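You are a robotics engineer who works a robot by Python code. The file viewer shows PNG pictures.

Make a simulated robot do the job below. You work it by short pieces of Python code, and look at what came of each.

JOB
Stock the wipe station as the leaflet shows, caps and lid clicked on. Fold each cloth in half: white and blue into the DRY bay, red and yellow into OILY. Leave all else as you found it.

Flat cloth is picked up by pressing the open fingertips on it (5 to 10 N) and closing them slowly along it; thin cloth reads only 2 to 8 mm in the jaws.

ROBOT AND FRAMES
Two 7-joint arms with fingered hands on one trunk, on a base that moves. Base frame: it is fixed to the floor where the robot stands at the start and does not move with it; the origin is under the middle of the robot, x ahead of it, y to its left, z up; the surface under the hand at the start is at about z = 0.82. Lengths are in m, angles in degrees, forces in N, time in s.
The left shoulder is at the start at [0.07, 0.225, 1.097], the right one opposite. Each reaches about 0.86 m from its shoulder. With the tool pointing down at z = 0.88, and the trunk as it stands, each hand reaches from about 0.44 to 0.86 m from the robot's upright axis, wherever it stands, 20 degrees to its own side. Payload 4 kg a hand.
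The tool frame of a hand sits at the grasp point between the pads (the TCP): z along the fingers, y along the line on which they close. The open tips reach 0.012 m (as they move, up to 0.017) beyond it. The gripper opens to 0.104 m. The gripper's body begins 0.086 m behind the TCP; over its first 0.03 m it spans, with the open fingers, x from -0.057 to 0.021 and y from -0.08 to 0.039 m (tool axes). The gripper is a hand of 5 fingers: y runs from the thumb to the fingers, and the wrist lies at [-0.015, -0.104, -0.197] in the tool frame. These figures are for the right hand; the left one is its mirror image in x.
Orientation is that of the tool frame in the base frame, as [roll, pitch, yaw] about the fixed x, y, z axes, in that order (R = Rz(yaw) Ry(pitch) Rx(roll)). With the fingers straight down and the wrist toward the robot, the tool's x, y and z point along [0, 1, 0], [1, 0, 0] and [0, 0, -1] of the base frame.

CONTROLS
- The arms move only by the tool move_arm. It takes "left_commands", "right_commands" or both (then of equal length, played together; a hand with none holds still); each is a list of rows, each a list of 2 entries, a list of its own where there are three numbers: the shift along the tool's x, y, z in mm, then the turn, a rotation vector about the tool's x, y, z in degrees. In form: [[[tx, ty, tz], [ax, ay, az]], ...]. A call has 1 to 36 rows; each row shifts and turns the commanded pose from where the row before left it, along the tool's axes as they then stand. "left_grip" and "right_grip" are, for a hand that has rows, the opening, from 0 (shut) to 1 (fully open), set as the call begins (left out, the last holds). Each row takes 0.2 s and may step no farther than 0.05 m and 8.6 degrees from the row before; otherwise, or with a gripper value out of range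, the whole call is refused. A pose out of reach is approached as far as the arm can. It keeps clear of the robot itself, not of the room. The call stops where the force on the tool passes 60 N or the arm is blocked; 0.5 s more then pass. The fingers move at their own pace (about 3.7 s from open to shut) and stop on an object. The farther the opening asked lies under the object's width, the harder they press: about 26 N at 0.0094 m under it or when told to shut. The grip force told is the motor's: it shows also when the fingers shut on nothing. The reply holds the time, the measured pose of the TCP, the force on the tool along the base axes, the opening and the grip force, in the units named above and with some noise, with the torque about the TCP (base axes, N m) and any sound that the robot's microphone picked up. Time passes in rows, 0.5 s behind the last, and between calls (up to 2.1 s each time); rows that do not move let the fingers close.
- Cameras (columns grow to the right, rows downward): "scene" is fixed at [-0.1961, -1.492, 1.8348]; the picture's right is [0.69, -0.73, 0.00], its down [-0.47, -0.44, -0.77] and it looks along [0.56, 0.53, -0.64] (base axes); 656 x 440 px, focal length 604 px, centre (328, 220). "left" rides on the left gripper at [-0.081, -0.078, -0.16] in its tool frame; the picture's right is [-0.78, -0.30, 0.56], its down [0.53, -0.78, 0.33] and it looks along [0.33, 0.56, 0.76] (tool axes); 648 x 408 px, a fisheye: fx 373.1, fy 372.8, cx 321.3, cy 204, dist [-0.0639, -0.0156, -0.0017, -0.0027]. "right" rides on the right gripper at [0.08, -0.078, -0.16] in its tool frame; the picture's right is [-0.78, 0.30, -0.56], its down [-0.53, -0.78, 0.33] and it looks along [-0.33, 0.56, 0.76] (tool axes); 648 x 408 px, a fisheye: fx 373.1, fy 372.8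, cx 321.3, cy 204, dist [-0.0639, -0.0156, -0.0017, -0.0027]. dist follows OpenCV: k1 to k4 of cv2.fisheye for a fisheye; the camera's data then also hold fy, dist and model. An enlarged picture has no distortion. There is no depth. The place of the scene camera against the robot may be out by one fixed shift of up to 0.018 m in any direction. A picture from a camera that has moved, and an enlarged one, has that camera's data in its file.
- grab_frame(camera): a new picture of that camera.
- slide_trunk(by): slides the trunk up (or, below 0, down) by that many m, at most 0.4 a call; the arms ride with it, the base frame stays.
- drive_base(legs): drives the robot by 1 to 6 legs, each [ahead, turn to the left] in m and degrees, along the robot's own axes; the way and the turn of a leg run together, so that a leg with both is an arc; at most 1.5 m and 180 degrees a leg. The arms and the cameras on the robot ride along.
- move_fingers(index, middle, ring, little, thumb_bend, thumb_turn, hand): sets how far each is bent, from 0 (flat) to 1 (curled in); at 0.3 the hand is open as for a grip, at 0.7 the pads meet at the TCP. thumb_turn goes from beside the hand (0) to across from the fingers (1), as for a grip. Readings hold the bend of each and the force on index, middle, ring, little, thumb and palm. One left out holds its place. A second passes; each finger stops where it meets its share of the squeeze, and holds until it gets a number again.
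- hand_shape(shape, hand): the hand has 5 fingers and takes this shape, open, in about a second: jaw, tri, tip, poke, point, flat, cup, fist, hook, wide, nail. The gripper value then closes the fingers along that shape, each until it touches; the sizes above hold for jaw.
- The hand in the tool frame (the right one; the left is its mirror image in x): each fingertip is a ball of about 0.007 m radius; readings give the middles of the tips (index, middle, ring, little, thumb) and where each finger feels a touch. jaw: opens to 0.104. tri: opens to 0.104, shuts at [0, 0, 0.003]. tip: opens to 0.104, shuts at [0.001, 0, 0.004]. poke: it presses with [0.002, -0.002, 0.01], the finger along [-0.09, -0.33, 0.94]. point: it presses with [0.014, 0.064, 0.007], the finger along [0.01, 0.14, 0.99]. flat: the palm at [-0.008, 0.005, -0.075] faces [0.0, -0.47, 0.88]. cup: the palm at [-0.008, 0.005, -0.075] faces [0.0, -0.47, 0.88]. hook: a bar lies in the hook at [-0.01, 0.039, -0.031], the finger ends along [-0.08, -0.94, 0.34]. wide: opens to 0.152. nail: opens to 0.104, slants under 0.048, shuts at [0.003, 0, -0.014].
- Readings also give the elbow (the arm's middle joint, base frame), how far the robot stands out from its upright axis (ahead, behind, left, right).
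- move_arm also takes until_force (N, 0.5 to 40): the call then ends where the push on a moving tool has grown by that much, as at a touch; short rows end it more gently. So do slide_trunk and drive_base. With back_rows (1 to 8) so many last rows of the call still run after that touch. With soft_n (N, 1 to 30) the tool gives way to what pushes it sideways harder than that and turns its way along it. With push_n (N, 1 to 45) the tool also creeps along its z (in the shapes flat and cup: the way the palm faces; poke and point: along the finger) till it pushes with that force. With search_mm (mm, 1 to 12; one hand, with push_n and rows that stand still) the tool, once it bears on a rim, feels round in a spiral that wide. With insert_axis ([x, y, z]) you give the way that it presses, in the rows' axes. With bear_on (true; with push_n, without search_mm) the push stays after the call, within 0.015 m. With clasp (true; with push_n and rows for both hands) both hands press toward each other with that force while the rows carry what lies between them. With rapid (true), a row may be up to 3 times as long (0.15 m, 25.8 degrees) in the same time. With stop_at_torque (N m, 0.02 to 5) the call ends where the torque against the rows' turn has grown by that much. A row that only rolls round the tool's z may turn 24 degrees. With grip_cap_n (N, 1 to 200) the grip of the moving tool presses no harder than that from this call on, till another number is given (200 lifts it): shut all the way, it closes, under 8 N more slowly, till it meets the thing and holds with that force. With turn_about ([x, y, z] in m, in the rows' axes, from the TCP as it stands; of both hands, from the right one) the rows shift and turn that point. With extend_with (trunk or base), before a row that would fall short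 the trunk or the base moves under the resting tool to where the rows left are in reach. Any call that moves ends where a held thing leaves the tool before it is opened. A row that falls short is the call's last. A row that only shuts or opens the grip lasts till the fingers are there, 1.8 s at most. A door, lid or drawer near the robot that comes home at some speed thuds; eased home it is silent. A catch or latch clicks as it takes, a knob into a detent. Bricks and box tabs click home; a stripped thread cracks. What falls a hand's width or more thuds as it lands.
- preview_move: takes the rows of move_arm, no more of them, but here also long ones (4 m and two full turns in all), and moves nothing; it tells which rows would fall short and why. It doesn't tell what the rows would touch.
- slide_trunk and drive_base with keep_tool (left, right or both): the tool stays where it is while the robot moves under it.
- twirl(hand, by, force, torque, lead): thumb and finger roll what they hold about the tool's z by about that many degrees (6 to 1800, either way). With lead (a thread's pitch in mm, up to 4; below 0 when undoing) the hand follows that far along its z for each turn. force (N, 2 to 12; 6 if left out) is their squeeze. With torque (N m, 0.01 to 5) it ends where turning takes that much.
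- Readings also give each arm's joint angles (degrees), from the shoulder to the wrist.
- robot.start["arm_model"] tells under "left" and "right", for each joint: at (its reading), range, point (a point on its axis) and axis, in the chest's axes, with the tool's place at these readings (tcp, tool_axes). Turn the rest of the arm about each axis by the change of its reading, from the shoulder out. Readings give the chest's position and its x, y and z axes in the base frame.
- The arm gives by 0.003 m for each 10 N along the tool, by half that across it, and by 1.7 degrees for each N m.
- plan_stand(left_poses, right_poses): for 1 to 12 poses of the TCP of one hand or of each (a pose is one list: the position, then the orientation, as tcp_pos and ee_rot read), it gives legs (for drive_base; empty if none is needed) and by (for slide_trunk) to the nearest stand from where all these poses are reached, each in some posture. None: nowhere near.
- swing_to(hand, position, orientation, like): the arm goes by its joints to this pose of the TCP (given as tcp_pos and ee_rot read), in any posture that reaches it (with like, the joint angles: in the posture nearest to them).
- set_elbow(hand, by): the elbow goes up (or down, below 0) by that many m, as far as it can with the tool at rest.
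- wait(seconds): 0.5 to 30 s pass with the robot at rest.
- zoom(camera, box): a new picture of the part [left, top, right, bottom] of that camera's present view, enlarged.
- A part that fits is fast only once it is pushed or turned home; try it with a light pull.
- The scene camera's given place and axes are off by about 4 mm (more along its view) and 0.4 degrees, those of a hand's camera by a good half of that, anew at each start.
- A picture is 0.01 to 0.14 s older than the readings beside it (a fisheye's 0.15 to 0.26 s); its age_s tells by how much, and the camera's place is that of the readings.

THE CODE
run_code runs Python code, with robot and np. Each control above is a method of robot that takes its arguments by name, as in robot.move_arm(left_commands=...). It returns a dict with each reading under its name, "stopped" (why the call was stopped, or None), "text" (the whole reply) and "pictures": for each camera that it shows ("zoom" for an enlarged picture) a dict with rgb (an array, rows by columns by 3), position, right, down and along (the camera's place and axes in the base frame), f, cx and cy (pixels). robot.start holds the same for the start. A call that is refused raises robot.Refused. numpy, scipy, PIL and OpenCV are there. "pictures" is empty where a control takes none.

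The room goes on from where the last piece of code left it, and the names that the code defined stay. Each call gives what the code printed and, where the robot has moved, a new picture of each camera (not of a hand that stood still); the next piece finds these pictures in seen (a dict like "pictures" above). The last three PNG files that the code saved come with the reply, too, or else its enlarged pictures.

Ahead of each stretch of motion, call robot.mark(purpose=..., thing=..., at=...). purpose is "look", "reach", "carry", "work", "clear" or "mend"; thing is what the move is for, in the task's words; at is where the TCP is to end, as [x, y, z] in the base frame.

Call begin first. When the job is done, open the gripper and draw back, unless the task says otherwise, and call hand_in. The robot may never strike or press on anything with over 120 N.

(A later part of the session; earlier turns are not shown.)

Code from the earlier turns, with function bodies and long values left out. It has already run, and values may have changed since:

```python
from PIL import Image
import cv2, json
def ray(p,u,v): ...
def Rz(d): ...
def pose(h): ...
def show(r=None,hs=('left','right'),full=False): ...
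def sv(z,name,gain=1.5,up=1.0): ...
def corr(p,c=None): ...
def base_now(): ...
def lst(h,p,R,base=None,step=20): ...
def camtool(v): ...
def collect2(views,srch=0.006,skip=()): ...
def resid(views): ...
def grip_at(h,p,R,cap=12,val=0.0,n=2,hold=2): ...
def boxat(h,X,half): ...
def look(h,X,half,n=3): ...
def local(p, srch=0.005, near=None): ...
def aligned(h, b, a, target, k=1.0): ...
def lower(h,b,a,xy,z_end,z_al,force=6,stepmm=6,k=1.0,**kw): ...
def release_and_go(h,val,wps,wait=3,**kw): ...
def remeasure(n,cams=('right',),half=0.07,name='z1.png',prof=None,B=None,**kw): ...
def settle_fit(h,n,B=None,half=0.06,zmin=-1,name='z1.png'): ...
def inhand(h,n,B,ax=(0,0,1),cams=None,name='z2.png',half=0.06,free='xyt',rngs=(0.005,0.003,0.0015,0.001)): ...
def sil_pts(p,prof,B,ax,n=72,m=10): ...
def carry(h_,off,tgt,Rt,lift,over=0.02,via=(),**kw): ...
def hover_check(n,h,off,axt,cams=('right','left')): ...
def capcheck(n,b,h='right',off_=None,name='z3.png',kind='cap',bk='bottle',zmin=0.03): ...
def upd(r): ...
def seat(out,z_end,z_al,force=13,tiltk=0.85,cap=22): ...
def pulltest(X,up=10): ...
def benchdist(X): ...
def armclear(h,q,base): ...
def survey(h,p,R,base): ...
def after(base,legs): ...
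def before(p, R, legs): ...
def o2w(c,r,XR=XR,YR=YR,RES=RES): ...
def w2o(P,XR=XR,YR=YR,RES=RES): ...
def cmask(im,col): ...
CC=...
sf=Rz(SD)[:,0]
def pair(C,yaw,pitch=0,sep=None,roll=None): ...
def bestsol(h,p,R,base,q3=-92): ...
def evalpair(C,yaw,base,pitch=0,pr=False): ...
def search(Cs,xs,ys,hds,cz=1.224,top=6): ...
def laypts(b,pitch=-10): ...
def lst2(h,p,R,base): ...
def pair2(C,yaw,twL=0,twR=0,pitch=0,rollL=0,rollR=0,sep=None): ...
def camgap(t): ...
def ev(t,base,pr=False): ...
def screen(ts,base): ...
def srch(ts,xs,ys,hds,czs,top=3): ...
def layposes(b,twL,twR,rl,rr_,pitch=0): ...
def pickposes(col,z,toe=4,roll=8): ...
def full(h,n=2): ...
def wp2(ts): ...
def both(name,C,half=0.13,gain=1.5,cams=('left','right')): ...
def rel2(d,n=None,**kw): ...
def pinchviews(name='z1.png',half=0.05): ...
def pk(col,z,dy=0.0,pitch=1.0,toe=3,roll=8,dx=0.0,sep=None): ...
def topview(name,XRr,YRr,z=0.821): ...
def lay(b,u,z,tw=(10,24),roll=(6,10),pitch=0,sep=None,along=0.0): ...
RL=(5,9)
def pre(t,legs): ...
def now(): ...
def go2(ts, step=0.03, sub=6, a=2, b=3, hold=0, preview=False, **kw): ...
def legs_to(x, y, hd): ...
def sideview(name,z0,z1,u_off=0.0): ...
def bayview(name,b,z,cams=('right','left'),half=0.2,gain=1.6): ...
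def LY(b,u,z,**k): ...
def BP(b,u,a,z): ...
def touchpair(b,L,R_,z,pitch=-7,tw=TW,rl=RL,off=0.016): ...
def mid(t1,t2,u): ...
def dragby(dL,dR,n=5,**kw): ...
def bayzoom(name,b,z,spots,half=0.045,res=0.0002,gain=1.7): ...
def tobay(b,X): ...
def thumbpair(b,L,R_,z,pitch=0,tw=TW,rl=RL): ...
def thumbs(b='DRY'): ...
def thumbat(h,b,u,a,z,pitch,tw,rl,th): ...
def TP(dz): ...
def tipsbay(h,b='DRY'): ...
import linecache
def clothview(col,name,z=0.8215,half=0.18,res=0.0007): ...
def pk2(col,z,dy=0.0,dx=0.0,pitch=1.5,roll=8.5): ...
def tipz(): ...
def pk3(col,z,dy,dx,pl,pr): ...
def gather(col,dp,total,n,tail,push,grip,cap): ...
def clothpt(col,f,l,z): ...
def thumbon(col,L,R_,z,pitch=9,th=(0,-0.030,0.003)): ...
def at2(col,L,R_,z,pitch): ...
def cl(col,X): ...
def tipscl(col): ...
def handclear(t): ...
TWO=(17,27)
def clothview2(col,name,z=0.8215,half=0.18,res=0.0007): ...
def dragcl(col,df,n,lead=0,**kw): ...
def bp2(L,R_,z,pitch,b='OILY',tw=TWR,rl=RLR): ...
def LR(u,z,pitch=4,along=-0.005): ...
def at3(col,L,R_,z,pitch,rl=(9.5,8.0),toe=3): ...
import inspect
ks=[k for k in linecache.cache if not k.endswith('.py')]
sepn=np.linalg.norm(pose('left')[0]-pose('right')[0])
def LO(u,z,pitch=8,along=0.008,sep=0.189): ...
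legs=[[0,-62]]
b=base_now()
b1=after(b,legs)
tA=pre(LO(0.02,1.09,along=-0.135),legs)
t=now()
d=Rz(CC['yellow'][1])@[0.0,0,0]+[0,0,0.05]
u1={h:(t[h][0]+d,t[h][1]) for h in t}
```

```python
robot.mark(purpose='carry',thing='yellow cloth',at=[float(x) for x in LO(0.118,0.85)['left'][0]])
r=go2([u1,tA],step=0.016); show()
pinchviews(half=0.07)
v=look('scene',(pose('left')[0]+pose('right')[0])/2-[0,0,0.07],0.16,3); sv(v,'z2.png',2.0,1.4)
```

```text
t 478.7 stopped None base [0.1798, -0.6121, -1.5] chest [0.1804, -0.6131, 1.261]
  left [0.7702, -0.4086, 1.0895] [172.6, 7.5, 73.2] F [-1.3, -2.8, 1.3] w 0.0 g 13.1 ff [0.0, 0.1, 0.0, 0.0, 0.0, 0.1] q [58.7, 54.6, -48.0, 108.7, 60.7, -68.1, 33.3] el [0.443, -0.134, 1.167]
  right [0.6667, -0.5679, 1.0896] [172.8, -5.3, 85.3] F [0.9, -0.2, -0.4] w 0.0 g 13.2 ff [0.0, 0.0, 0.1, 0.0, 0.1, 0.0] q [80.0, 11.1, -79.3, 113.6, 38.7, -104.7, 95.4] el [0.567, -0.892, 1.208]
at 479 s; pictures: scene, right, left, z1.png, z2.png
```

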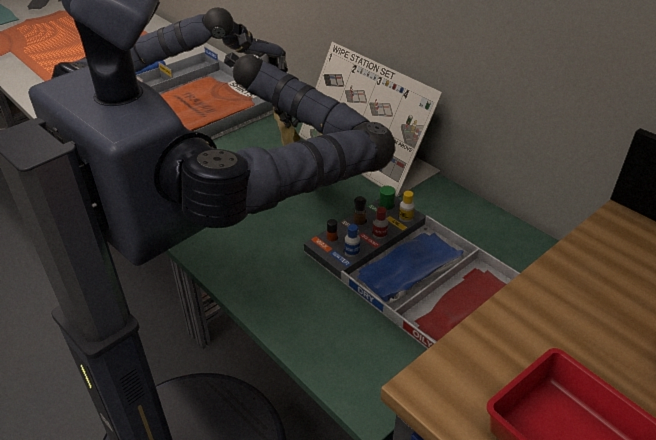

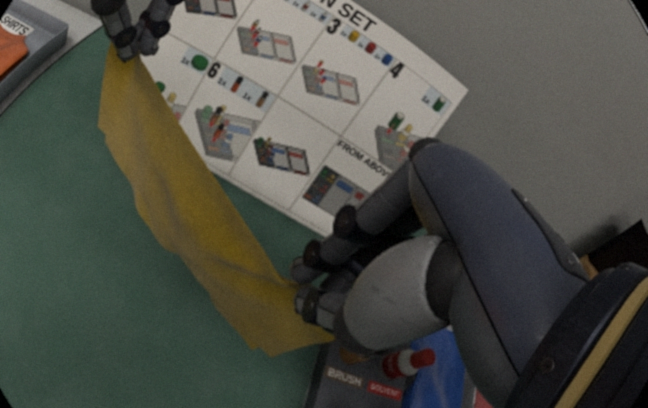

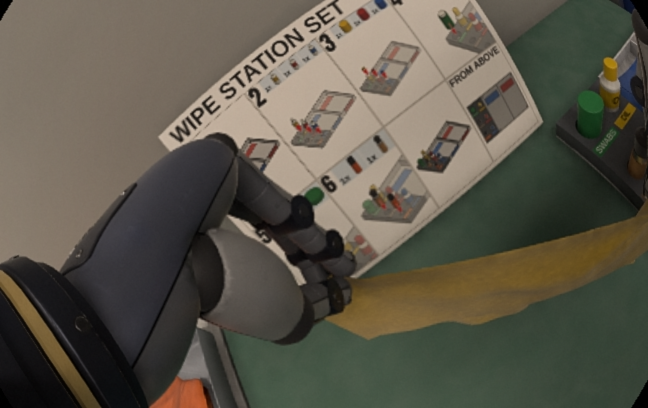

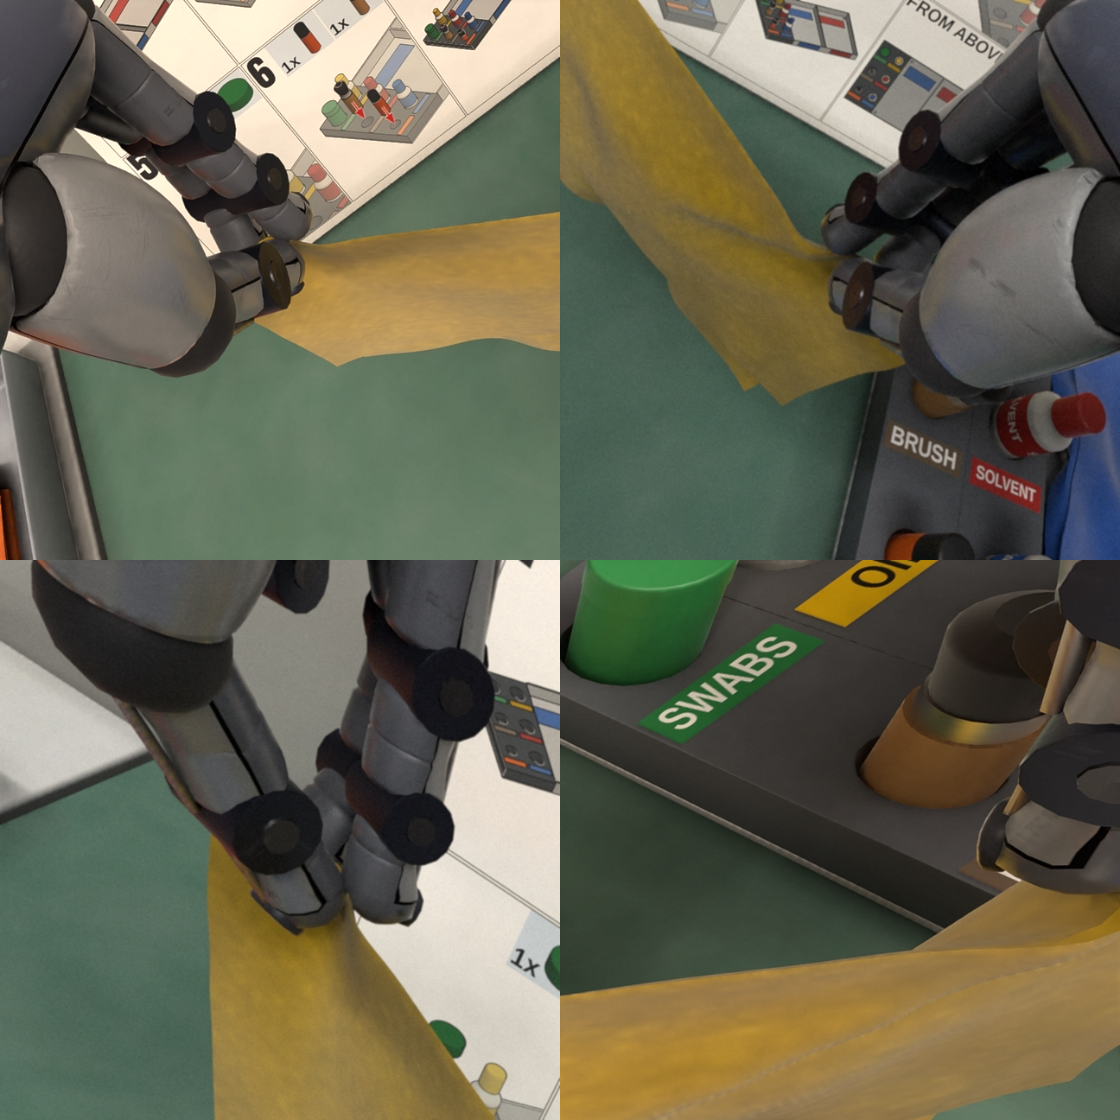

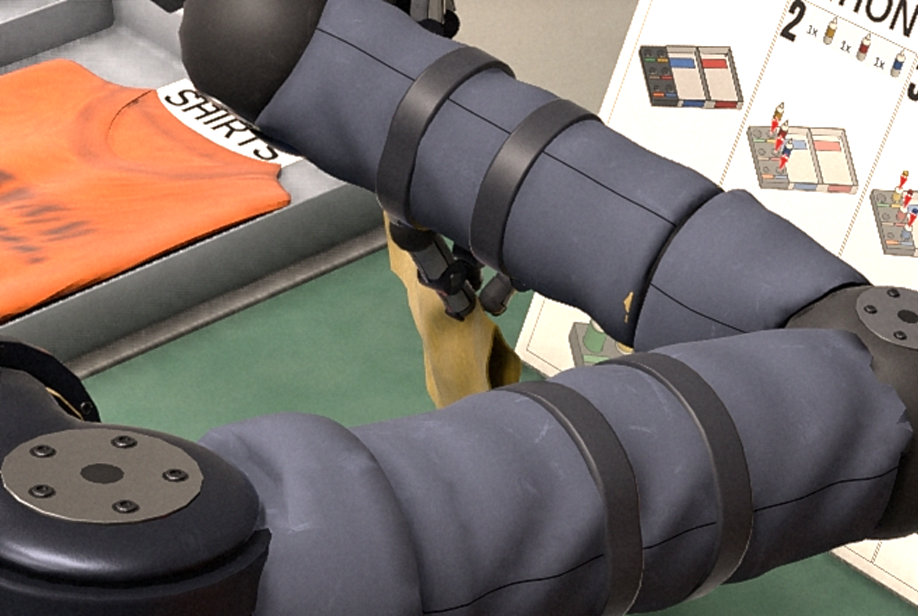

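```python
r=upd(robot.drive_base(legs=legs)); show()
assert not r['stopped']
ts=[LO(0.02,1.07,along=-0.02),LO(0.015,1.02)]
assert go2(ts+[LO(0.0,0.96),LO(0.118,0.85)],preview=True)
r=go2(ts,step=0.022,hold=2); show()
sideview('z1.png',0.84,1.05)
sv(look('scene',(pose('left')[0]+pose('right')[0])/2-[0,0,0.08],0.14,3),'z2.png',2.0,1.4)
```

```text
t 482.4 stopped None base [0.1801, -0.6119, -63.8] chest [0.1809, -0.613, 1.2611]
  left [0.636, -1.04, 1.0894] [172.5, 7.5, 10.9] F [-3.0, -0.1, 0.4] w 0.0 g 12.3 ff [0.1, 0.1, 0.0, 0.0, 0.0, 0.0] q [58.6, 54.6, -48.0, 108.8, 60.6, -68.1, 33.4] el [0.726, -0.623, 1.167]
  right [0.4473, -1.0234, 1.0896] [172.8, -5.4, 23.0] F [1.6, -1.7, 0.7] w 0.0 g 12.6 ff [0.0, 0.1, 0.1, 0.1, 0.0, 0.0] q [79.9, 11.2, -79.1, 113.5, 38.6, -104.6, 95.2] el [0.113, -1.085, 1.207]
16 rows every row is in reach
t 486.6 stopped None base [0.1801, -0.6119, -63.7] chest [0.1805, -0.6133, 1.2612]
  left [0.7803, -1.0452, 1.0199] [172.2, 7.3, 11.4] F [-2.9, 0.6, 1.7] w 0.0 g 13.3 ff [0.1, 0.0, 0.0, 0.0, 0.0, 0.1] q [53.5, 55.4, -45.6, 82.2, 73.0, -54.4, 4.0] el [0.724, -0.61, 1.154]
  right [0.5914, -1.0297, 1.0199] [172.8, -5.4, 23.1] F [0.8, -1.1, 0.7] w 0.0 g 13.1 ff [0.0, 0.1, 0.0, 0.0, 0.1, 0.1] q [80.0, -9.7, -89.7, 76.8, 35.6, -85.8, 93.9] el [0.218, -1.026, 1.206]
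at 487 s; pictures: scene, right, left, z1.png, z2.png
```

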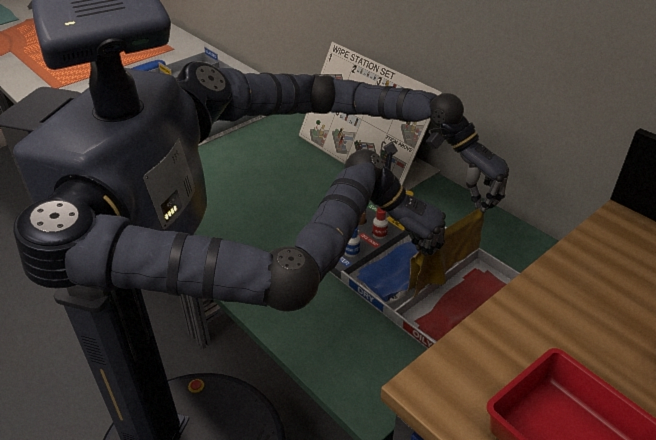

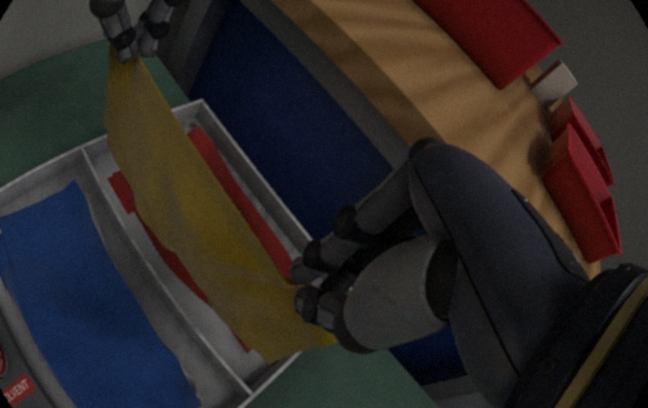

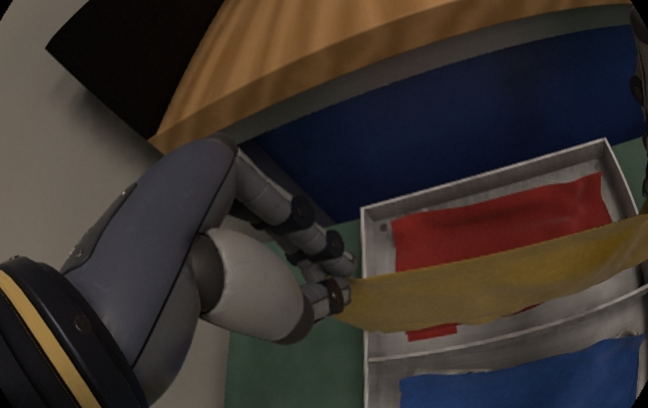

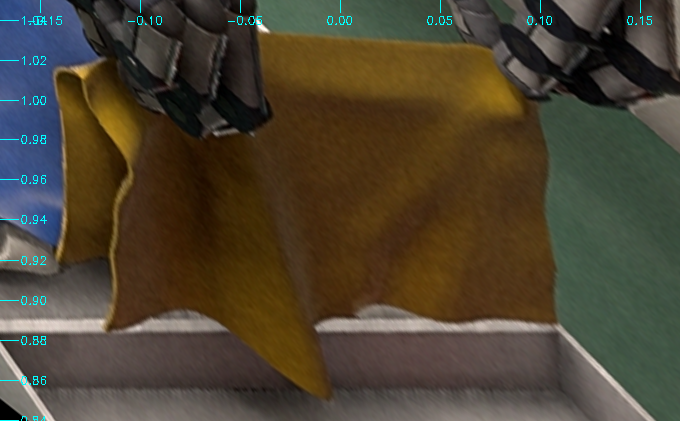

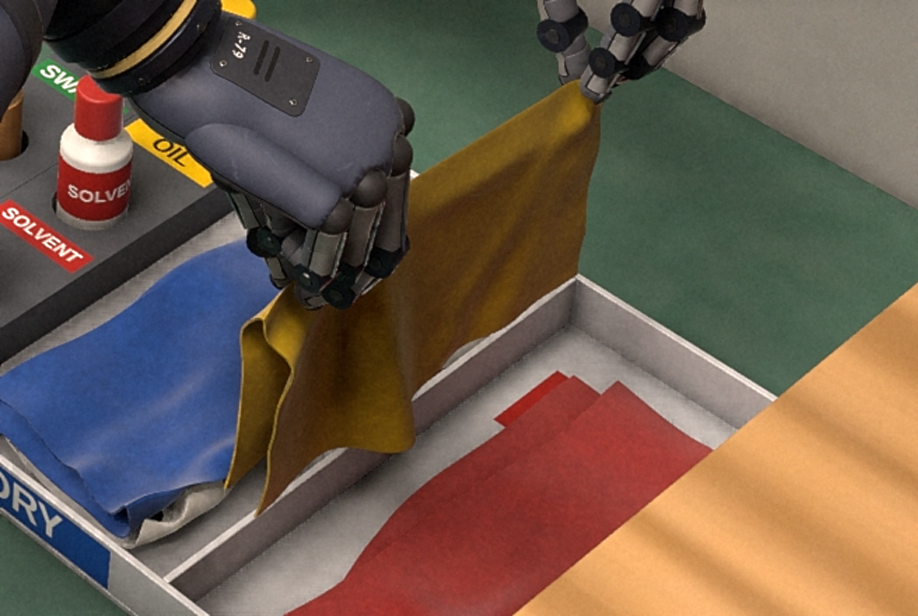

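```python
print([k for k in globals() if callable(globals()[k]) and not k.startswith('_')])
XR=BP('OILY',0.01,-0.11,0.90); XL=BP('OILY',0.015,0.11,0.90)
VS={}
VS['sR']=corr(look('scene',XR+sf*0.02,0.07,3)); VS['rR']=corr(look('right',XR,0.07,2)); VS['lR']=corr(look('left',XR,0.08,2))
VS['sL']=corr(look('scene',XL,0.07,3)); VS['rL']=corr(look('right',XL,0.08,2)); VS['lL']=corr(look('left',XL,0.07,2))
def tile(keys,name,sz=520):
    ims=[]
    for k in keys:
        im=np.clip(VS[k]['rgb']*2.1,0,255).astype(np.uint8); h,w=im.shape[:2]; s=sz/max(h,w); VS[k]['s']=s
        o=np.zeros((sz,sz,3),np.uint8); q=cv2.resize(im,None,fx=s,fy=s,interpolation=cv2.INTER_CUBIC)[:sz,:sz]; o[:q.shape[0],:q.shape[1]]=q; ims.append(o)
    Image.fromarray(np.hstack(ims)).save(name)
tile(['sR','rR','lR'],'z1.png'); tile(['sL','rL','lL'],'z2.png')
```

```text
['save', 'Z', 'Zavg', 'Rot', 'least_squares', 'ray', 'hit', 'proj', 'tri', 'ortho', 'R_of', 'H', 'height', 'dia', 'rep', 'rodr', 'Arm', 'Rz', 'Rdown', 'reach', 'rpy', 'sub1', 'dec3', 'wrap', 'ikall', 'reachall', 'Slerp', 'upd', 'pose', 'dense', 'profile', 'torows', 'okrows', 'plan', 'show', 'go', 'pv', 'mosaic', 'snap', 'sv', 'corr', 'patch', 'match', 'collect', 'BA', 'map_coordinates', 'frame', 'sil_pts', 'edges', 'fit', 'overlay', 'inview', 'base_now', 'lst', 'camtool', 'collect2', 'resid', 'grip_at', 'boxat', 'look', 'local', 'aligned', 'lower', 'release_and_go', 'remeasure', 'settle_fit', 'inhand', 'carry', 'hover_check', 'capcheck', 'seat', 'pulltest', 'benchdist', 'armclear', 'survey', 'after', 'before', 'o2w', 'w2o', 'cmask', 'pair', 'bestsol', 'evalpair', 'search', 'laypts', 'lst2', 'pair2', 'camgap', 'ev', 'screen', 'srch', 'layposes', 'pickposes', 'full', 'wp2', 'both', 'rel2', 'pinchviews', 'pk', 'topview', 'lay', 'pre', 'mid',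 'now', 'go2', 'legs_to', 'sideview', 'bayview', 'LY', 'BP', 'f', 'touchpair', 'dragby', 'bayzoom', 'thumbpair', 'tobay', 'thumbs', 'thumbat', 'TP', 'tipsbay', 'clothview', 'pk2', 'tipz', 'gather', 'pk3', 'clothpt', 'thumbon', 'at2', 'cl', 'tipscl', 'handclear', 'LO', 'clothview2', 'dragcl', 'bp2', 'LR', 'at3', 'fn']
at 487 s; pictures: z1.png, z2.png
```

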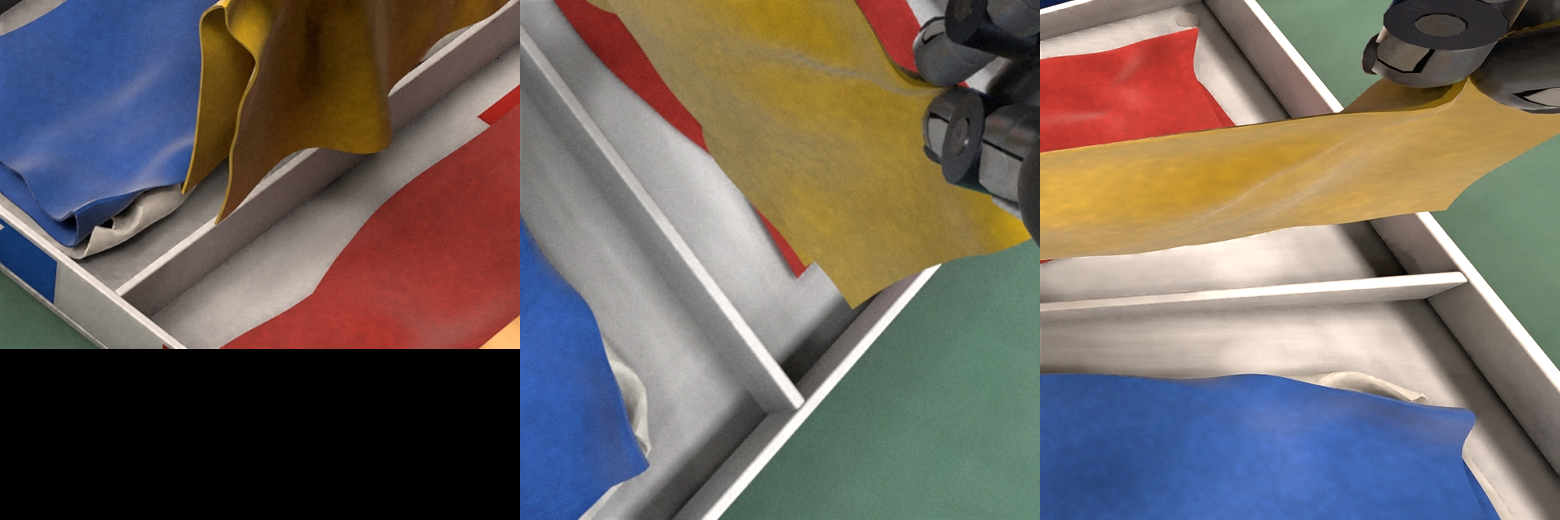

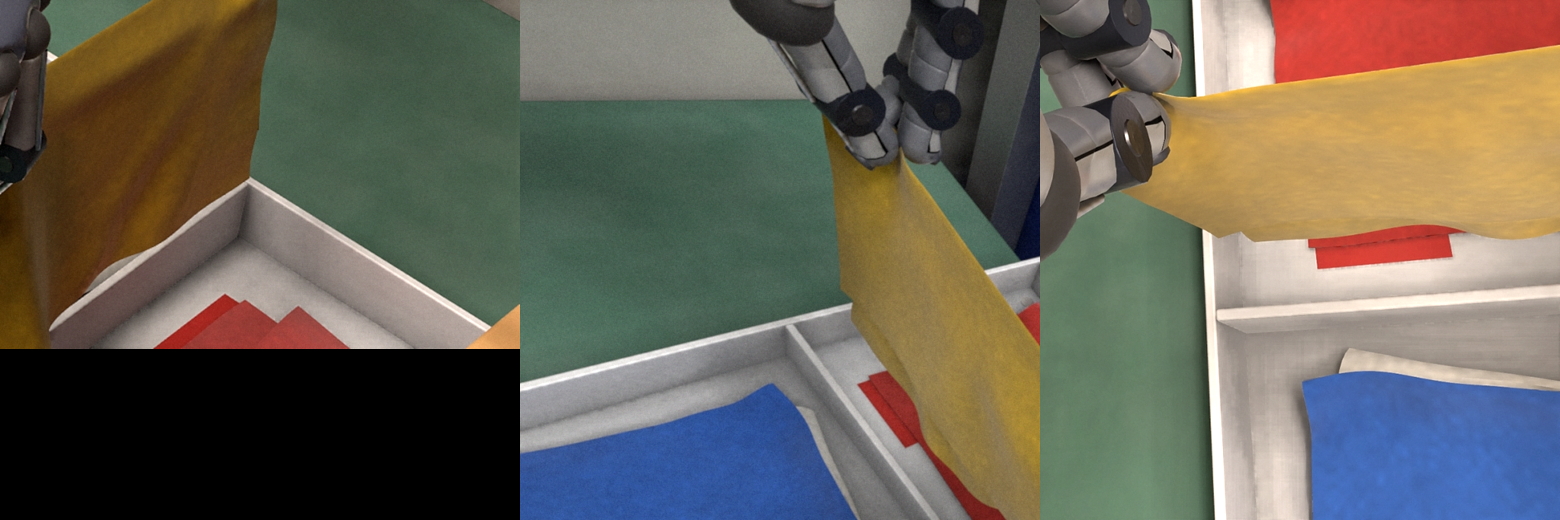

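```python
def T(obs):
    A=np.zeros((3,3)); b=np.zeros(3); rs=[]
    for k,(x,y) in obs.items():
        v=VS[k]; x=(x%520)/v['s']; y=y/v['s']
        d=np.array(v['along'])+np.array(v['right'])*(x-v['cx'])/v['f']+np.array(v['down'])*(y-v['cy'])/v['f']; d/=np.linalg.norm(d); o=np.array(v['position'])
        M=np.eye(3)-np.outer(d,d); A+=M; b+=M@o; rs.append((M,o))
    X=np.linalg.solve(A,b); return tobay('OILY',X),[round(float(np.linalg.norm(M@(X-o))),4) for M,o in rs]
print('short R',T({'sR':(186,196),'rR':(852,309),'lR':(1447,211)}))
print('long R',T({'sR':(219,224),'rR':(815,262)}))
print('short L',T({'sL':(258,129),'rL':(841,291),'lL':(1220,238)}))
print('long L',T({'sL':(250,178),'rL':(852,320),'lL':(1253,242)}))
print({h:tobay('OILY',pose(h)[0]) for h in('left','right')},{h:[tipsbay(h,'OILY')[i] for i in(0,1,4)] for h in('left','right')})
```

```text
short R (array([ 0.008, -0.126,  0.907]), [0.0024, 0.0015, 0.0016])
long R (array([ 0.016, -0.112,  0.887]), [0.0012, 0.0012])
short L (array([0.01 , 0.123, 0.904]), [0.0013, 0.0016, 0.0006])
long L (array([0.013, 0.12 , 0.883]), [0.0009, 0.0015, 0.001])
{'left': array([0.015, 0.102, 1.02 ]), 'right': array([ 0.015, -0.087,  1.02 ])} {'left': [array([0.017, 0.093, 1.018]), array([0.012, 0.109, 1.016]), array([0.004, 0.098, 1.016])], 'right': [array([ 0.011, -0.082,  1.018]), array([ 0.019, -0.099,  1.016]), array([ 0.004, -0.094,  1.015])]}
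at 487 s; pictures: none, as the robot has not moved
```

```python
v=VS['sR']; x,y=390/v['s'],148/v['s']
o,d=ray(v,x,y)
for z in(0.885,0.89,0.895): print(z,tobay('OILY',o+d*(z-o[2])/d[2]))
print(handclear(LR(0.131,0.862,8)),handclear(LR(0.119,0.847,8)),handclear(LO(0.131,0.862)),handclear(LO(0.118,0.85)))
for tw,rl in(((17,27),(5,9)),((17,21),(6.5,9.5)),((15,18),(7,10)),((12,14),(8,9))):
    for u,z,p in((-0.048,0.97,8),(0.03,0.95,8),(0.128,0.86,8)):
        t=lay('OILY',u,z,tw,rl,pitch=p,sep=0.189,along=0.008); print(tw,rl,u,round(camgap(t),3),handclear(t),round(ev(t,base_now()),1))
```

```text
0.885 [ 0.035 -0.027  0.885]
0.89 [ 0.037 -0.031  0.89 ]
0.895 [ 0.04  -0.036  0.895]
[0.019, 0.005] [0.031, 0.017] [0.018, 0.001] [0.031, 0.014]
(17, 27) (5, 9) -0.048 0.094 [0.197, 0.18] 7.5
(17, 27) (5, 9) 0.03 0.094 [0.119, 0.102] 13.3
(17, 27) (5, 9) 0.128 0.094 [0.021, 0.004] 9.3
(17, 21) (6.5, 9.5) -0.048 0.087 [0.197, 0.184] 5.7
(17, 21) (6.5, 9.5) 0.03 0.087 [0.119, 0.106] 11.5
(17, 21) (6.5, 9.5) 0.128 0.087 [0.021, 0.008] 7.5
(15, 18) (7, 10) -0.048 0.085 [0.198, 0.186] 4.8
(15, 18) (7, 10) 0.03 0.085 [0.12, 0.108] 10.7
(15, 18) (7, 10) 0.128 0.085 [0.022, 0.01] 4.9
(12, 14) (8, 9) -0.048 0.08 [0.198, 0.19] 2.6
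(12, 14) (8, 9) 0.03 0.08 [0.12, 0.112] 8.5
(12, 14) (8, 9) 0.128 0.08 [0.022, 0.014] 0.4
at 487 s; pictures: none, as the robot has not moved
```

```python
ts=[LO(-0.034,1.008),LO(-0.038,0.970),LO(0.0,0.958),LO(0.045,0.944)]
assert go2(ts+[LO(0.08,0.93)],preview=True)
r=go2(ts,step=0.016,hold=1); show()
sv(look('scene',BP('OILY',0.02,-0.01,0.87),0.12,3),'z2.png',2.2,1.4)
bayview('z3.png','OILY',0.845,cams=('right','left'))
```

```text
10 rows every row is in reach
t 489.7 stopped None base [0.1801, -0.6119, -63.7] chest [0.1804, -0.6136, 1.2609]
  left [0.7777, -1.0758, 0.9441] [172.2, 7.3, 11.3] F [-2.1, 0.6, 2.0] w 0.0 g 13.3 ff [0.0, 0.1, 0.0, 0.1, 0.1, 0.0] q [51.0, 48.0, -48.9, 71.8, 71.2, -46.4, -0.8] el [0.707, -0.641, 1.125]
  right [0.5896, -1.0593, 0.9443] [172.8, -5.4, 23.1] F [0.7, 1.0, 0.7] w 0.0 g 13.3 ff [0.1, 0.1, 0.0, 0.0, 0.0, 0.0] q [71.4, -8.7, -91.4, 69.9, 27.8, -77.6, 92.1] el [0.208, -1.019, 1.158]
at 497 s; pictures: scene, right, left, z2.png, z3.png
```

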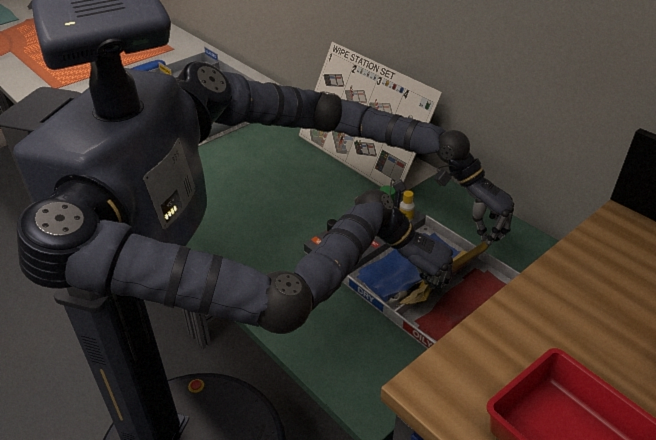

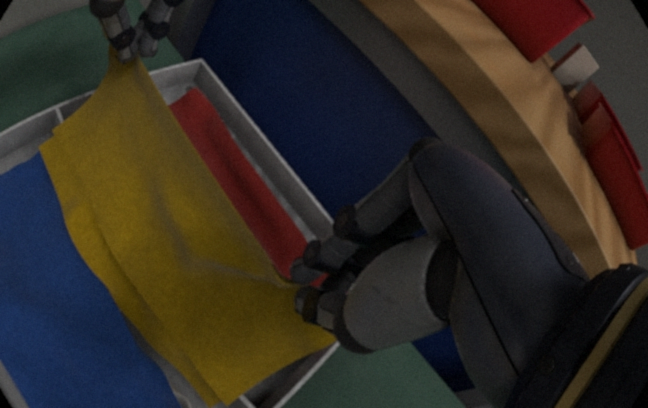

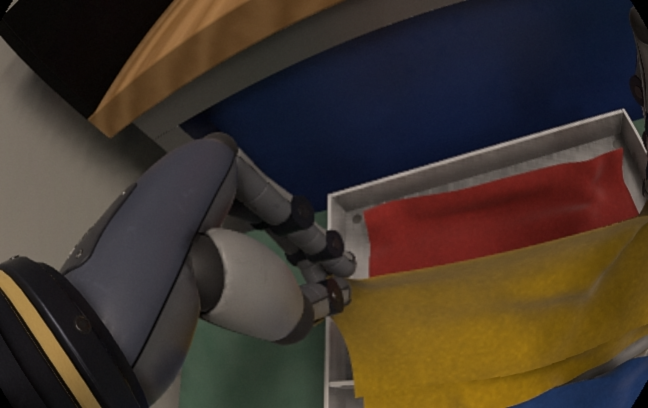

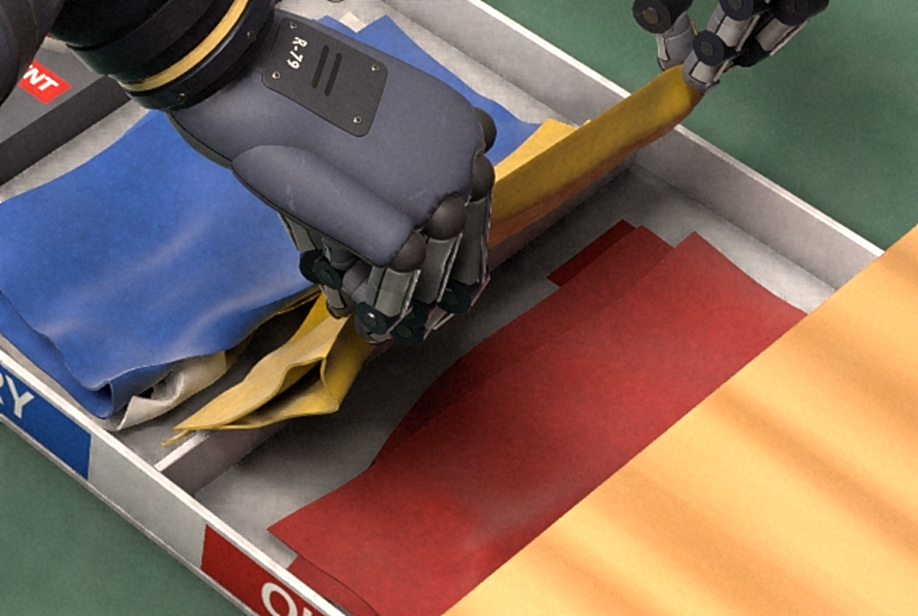

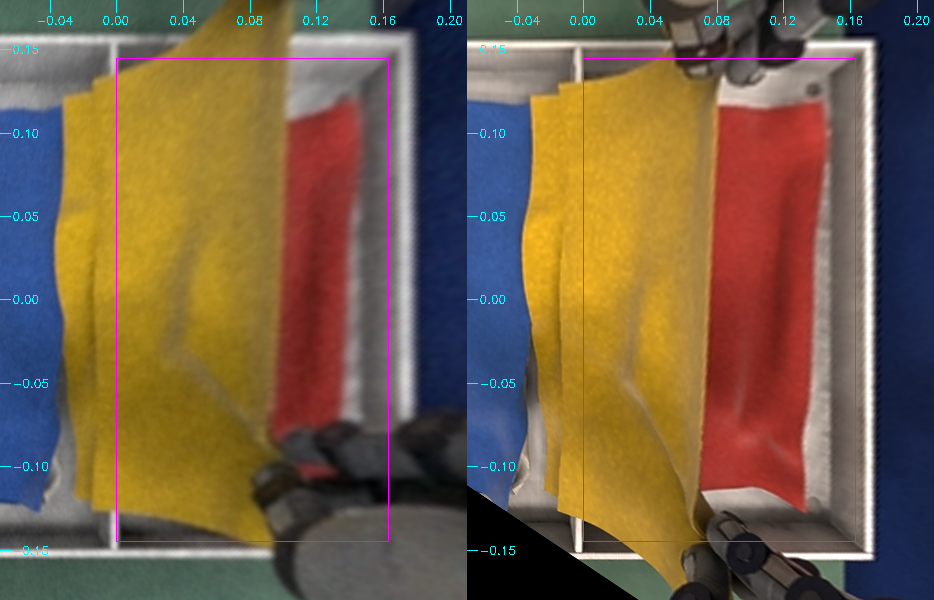

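```python
ts=[LO(0.078,0.932),LO(0.103,0.918)]
r=go2(ts,step=0.012,hold=1); show()
sv(look('scene',BP('OILY',0.04,-0.01,0.86),0.12,3),'z2.png',2.2,1.4)
bayview('z3.png','OILY',0.83,cams=('right','left'))
```

```text
t 501.8 stopped None base [0.1801, -0.6119, -63.7] chest [0.1804, -0.6135, 1.2615]
  left [0.7742, -1.1328, 0.9179] [172.2, 7.3, 11.4] F [-3.1, 0.8, 1.4] w 0.0 g 13.0 ff [0.0, 0.1, 0.0, 0.0, 0.0, 0.1] q [55.8, 36.1, -49.9, 54.9, 70.8, -44.2, -8.0] el [0.68, -0.706, 1.117]
  right [0.5857, -1.1169, 0.9177] [172.8, -5.4, 23.1] F [0.3, -0.2, 1.2] w 0.0 g 13.7 ff [0.0, 0.1, 0.0, 0.0, 0.0, 0.1] q [70.4, -7.1, -92.0, 60.7, 28.4, -67.8, 87.5] el [0.2, -1.023, 1.152]
at 509 s; pictures: scene, right, left, z2.png, z3.png
```

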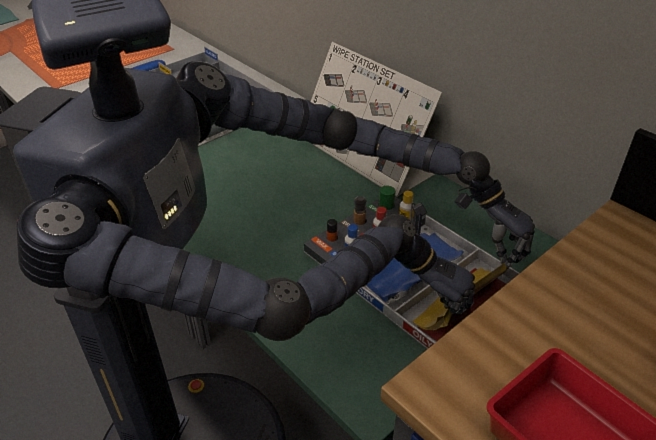

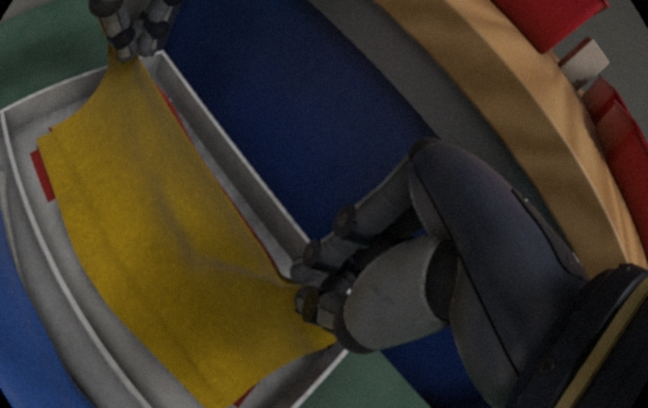

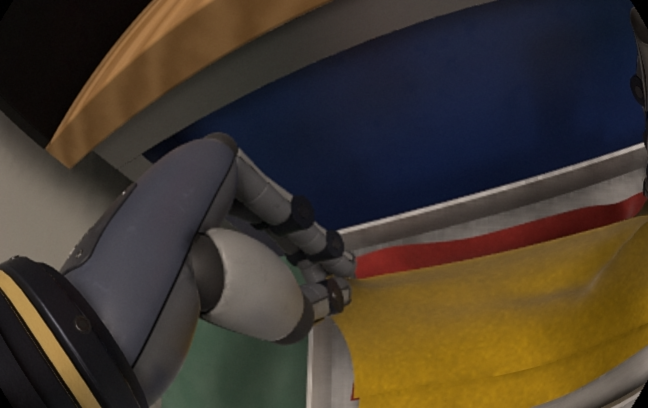

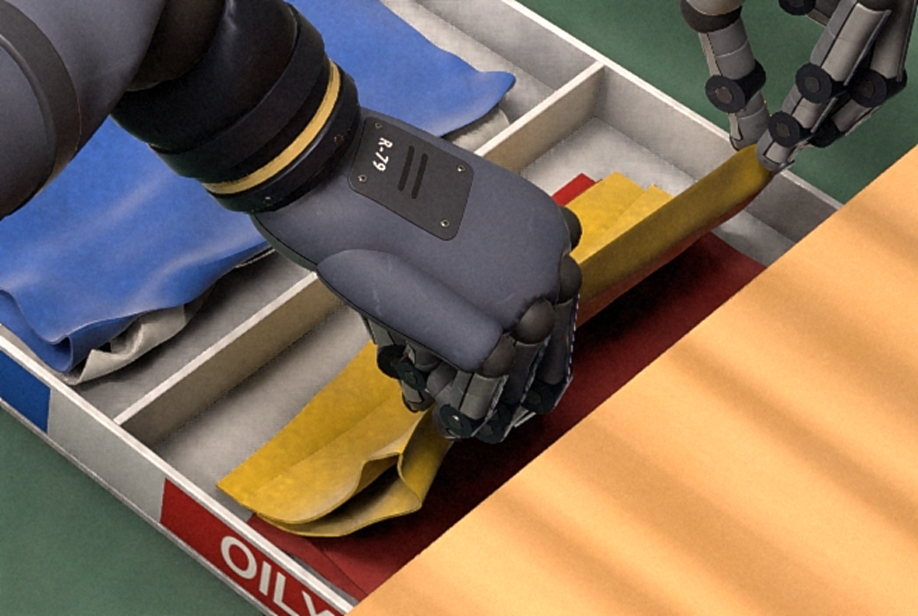

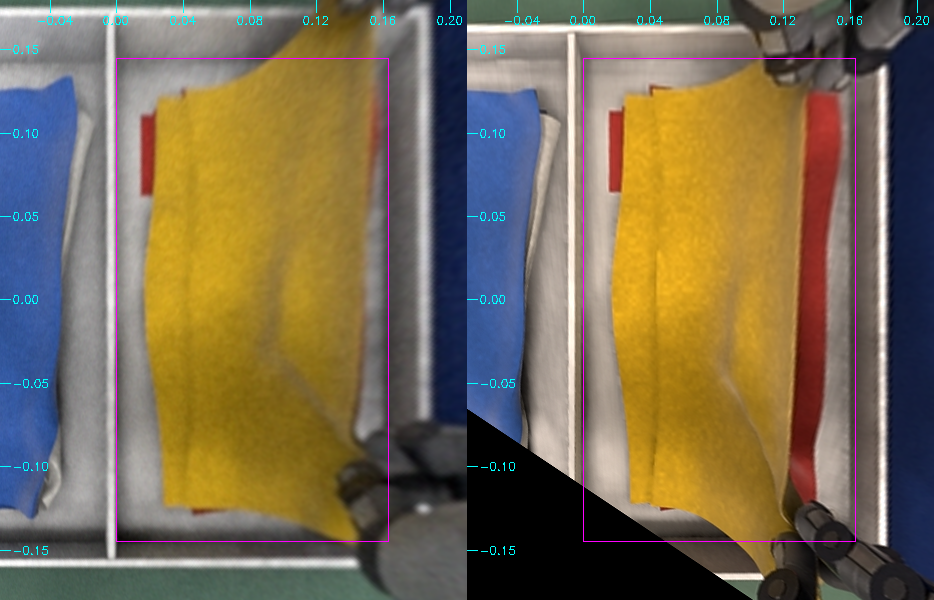

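```python
ts=[LO(0.072,0.936),LO(0.045,0.947),LO(0.020,0.948)]
r=go2(ts,step=0.014,hold=1); show()
sv(look('scene',BP('OILY',0.03,-0.02,0.87),0.12,3),'z2.png',2.2,1.4)
bayview('z3.png','OILY',0.829,cams=('right','left'))
```

```text
t 514.2 stopped None base [0.1801, -0.6119, -63.7] chest [0.1805, -0.6134, 1.2613]
  left [0.7798, -1.0504, 0.9476] [172.1, 7.3, 11.4] F [-1.5, 0.0, 1.8] w 0.0 g 12.9 ff [0.0, 0.1, 0.1, 0.0, 0.0, 0.0] q [47.6, 52.1, -46.8, 77.1, 71.6, -46.4, 0.3] el [0.713, -0.614, 1.127]
  right [0.5918, -1.0344, 0.9477] [173.1, -4.8, 22.9] F [1.5, -0.8, 2.0] w 0.0 g 13.2 ff [0.0, 0.1, 0.0, 0.0, 0.0, 0.1] q [71.7, -10.6, -92.3, 71.4, 28.3, -80.8, 94.0] el [0.217, -1.013, 1.16]
at 515 s; pictures: scene, right, left, z2.png, z3.png
```

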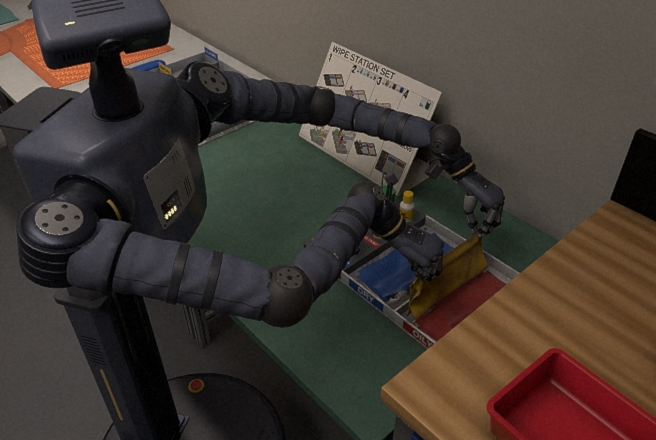

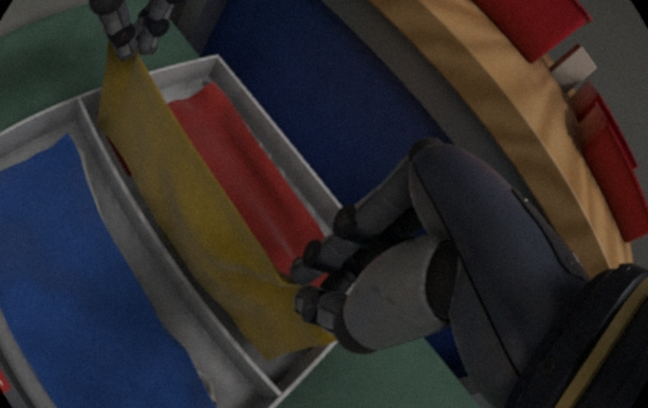

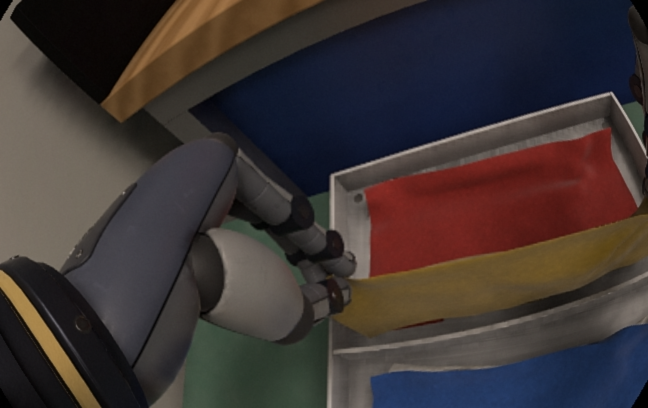

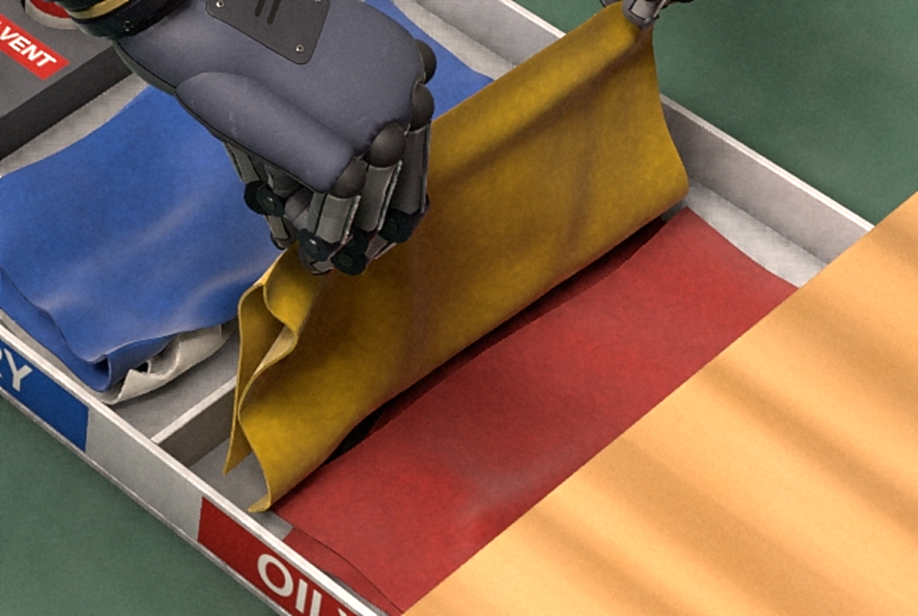

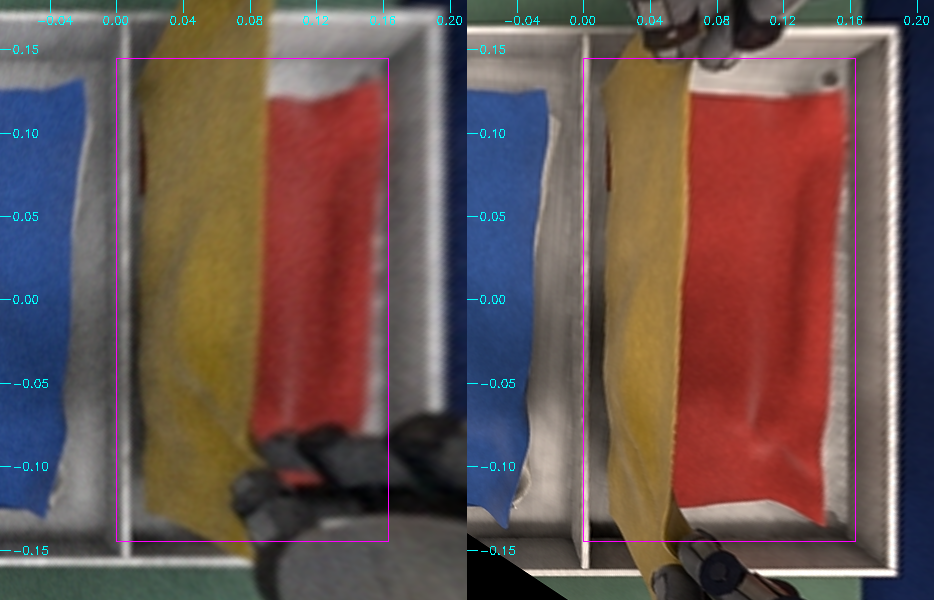

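```python
ts=[LO(0.028,0.940),LO(0.052,0.925),LO(0.082,0.902),LO(0.106,0.880)]
r=go2(ts,step=0.012,hold=1); show()
sv(look('scene',BP('OILY',0.04,-0.02,0.85),0.11,3),'z2.png',2.2,1.4)
bayview('z3.png','OILY',0.829,cams=('right','left'))
```

```text
t 517.6 stopped None base [0.1801, -0.6119, -63.7] chest [0.1805, -0.6135, 1.2609]
  left [0.7733, -1.1354, 0.8796] [172.5, 7.1, 11.4] F [-2.0, -0.3, 2.0] w 0.0 g 12.7 ff [0.0, 0.0, 0.1, 0.0, 0.0, 0.1] q [53.9, 32.5, -48.7, 48.7, 71.5, -41.2, -13.2] el [0.667, -0.717, 1.103]
  right [0.5856, -1.1203, 0.8806] [172.8, -5.5, 22.9] F [-0.7, 0.9, 1.9] w 0.0 g 13.0 ff [0.0, 0.0, 0.0, 0.1, 0.1, 0.0] q [67.7, -8.6, -94.4, 55.4, 26.7, -63.2, 88.9] el [0.204, -1.013, 1.137]
at 518 s; pictures: scene, right, left, z2.png, z3.png
```

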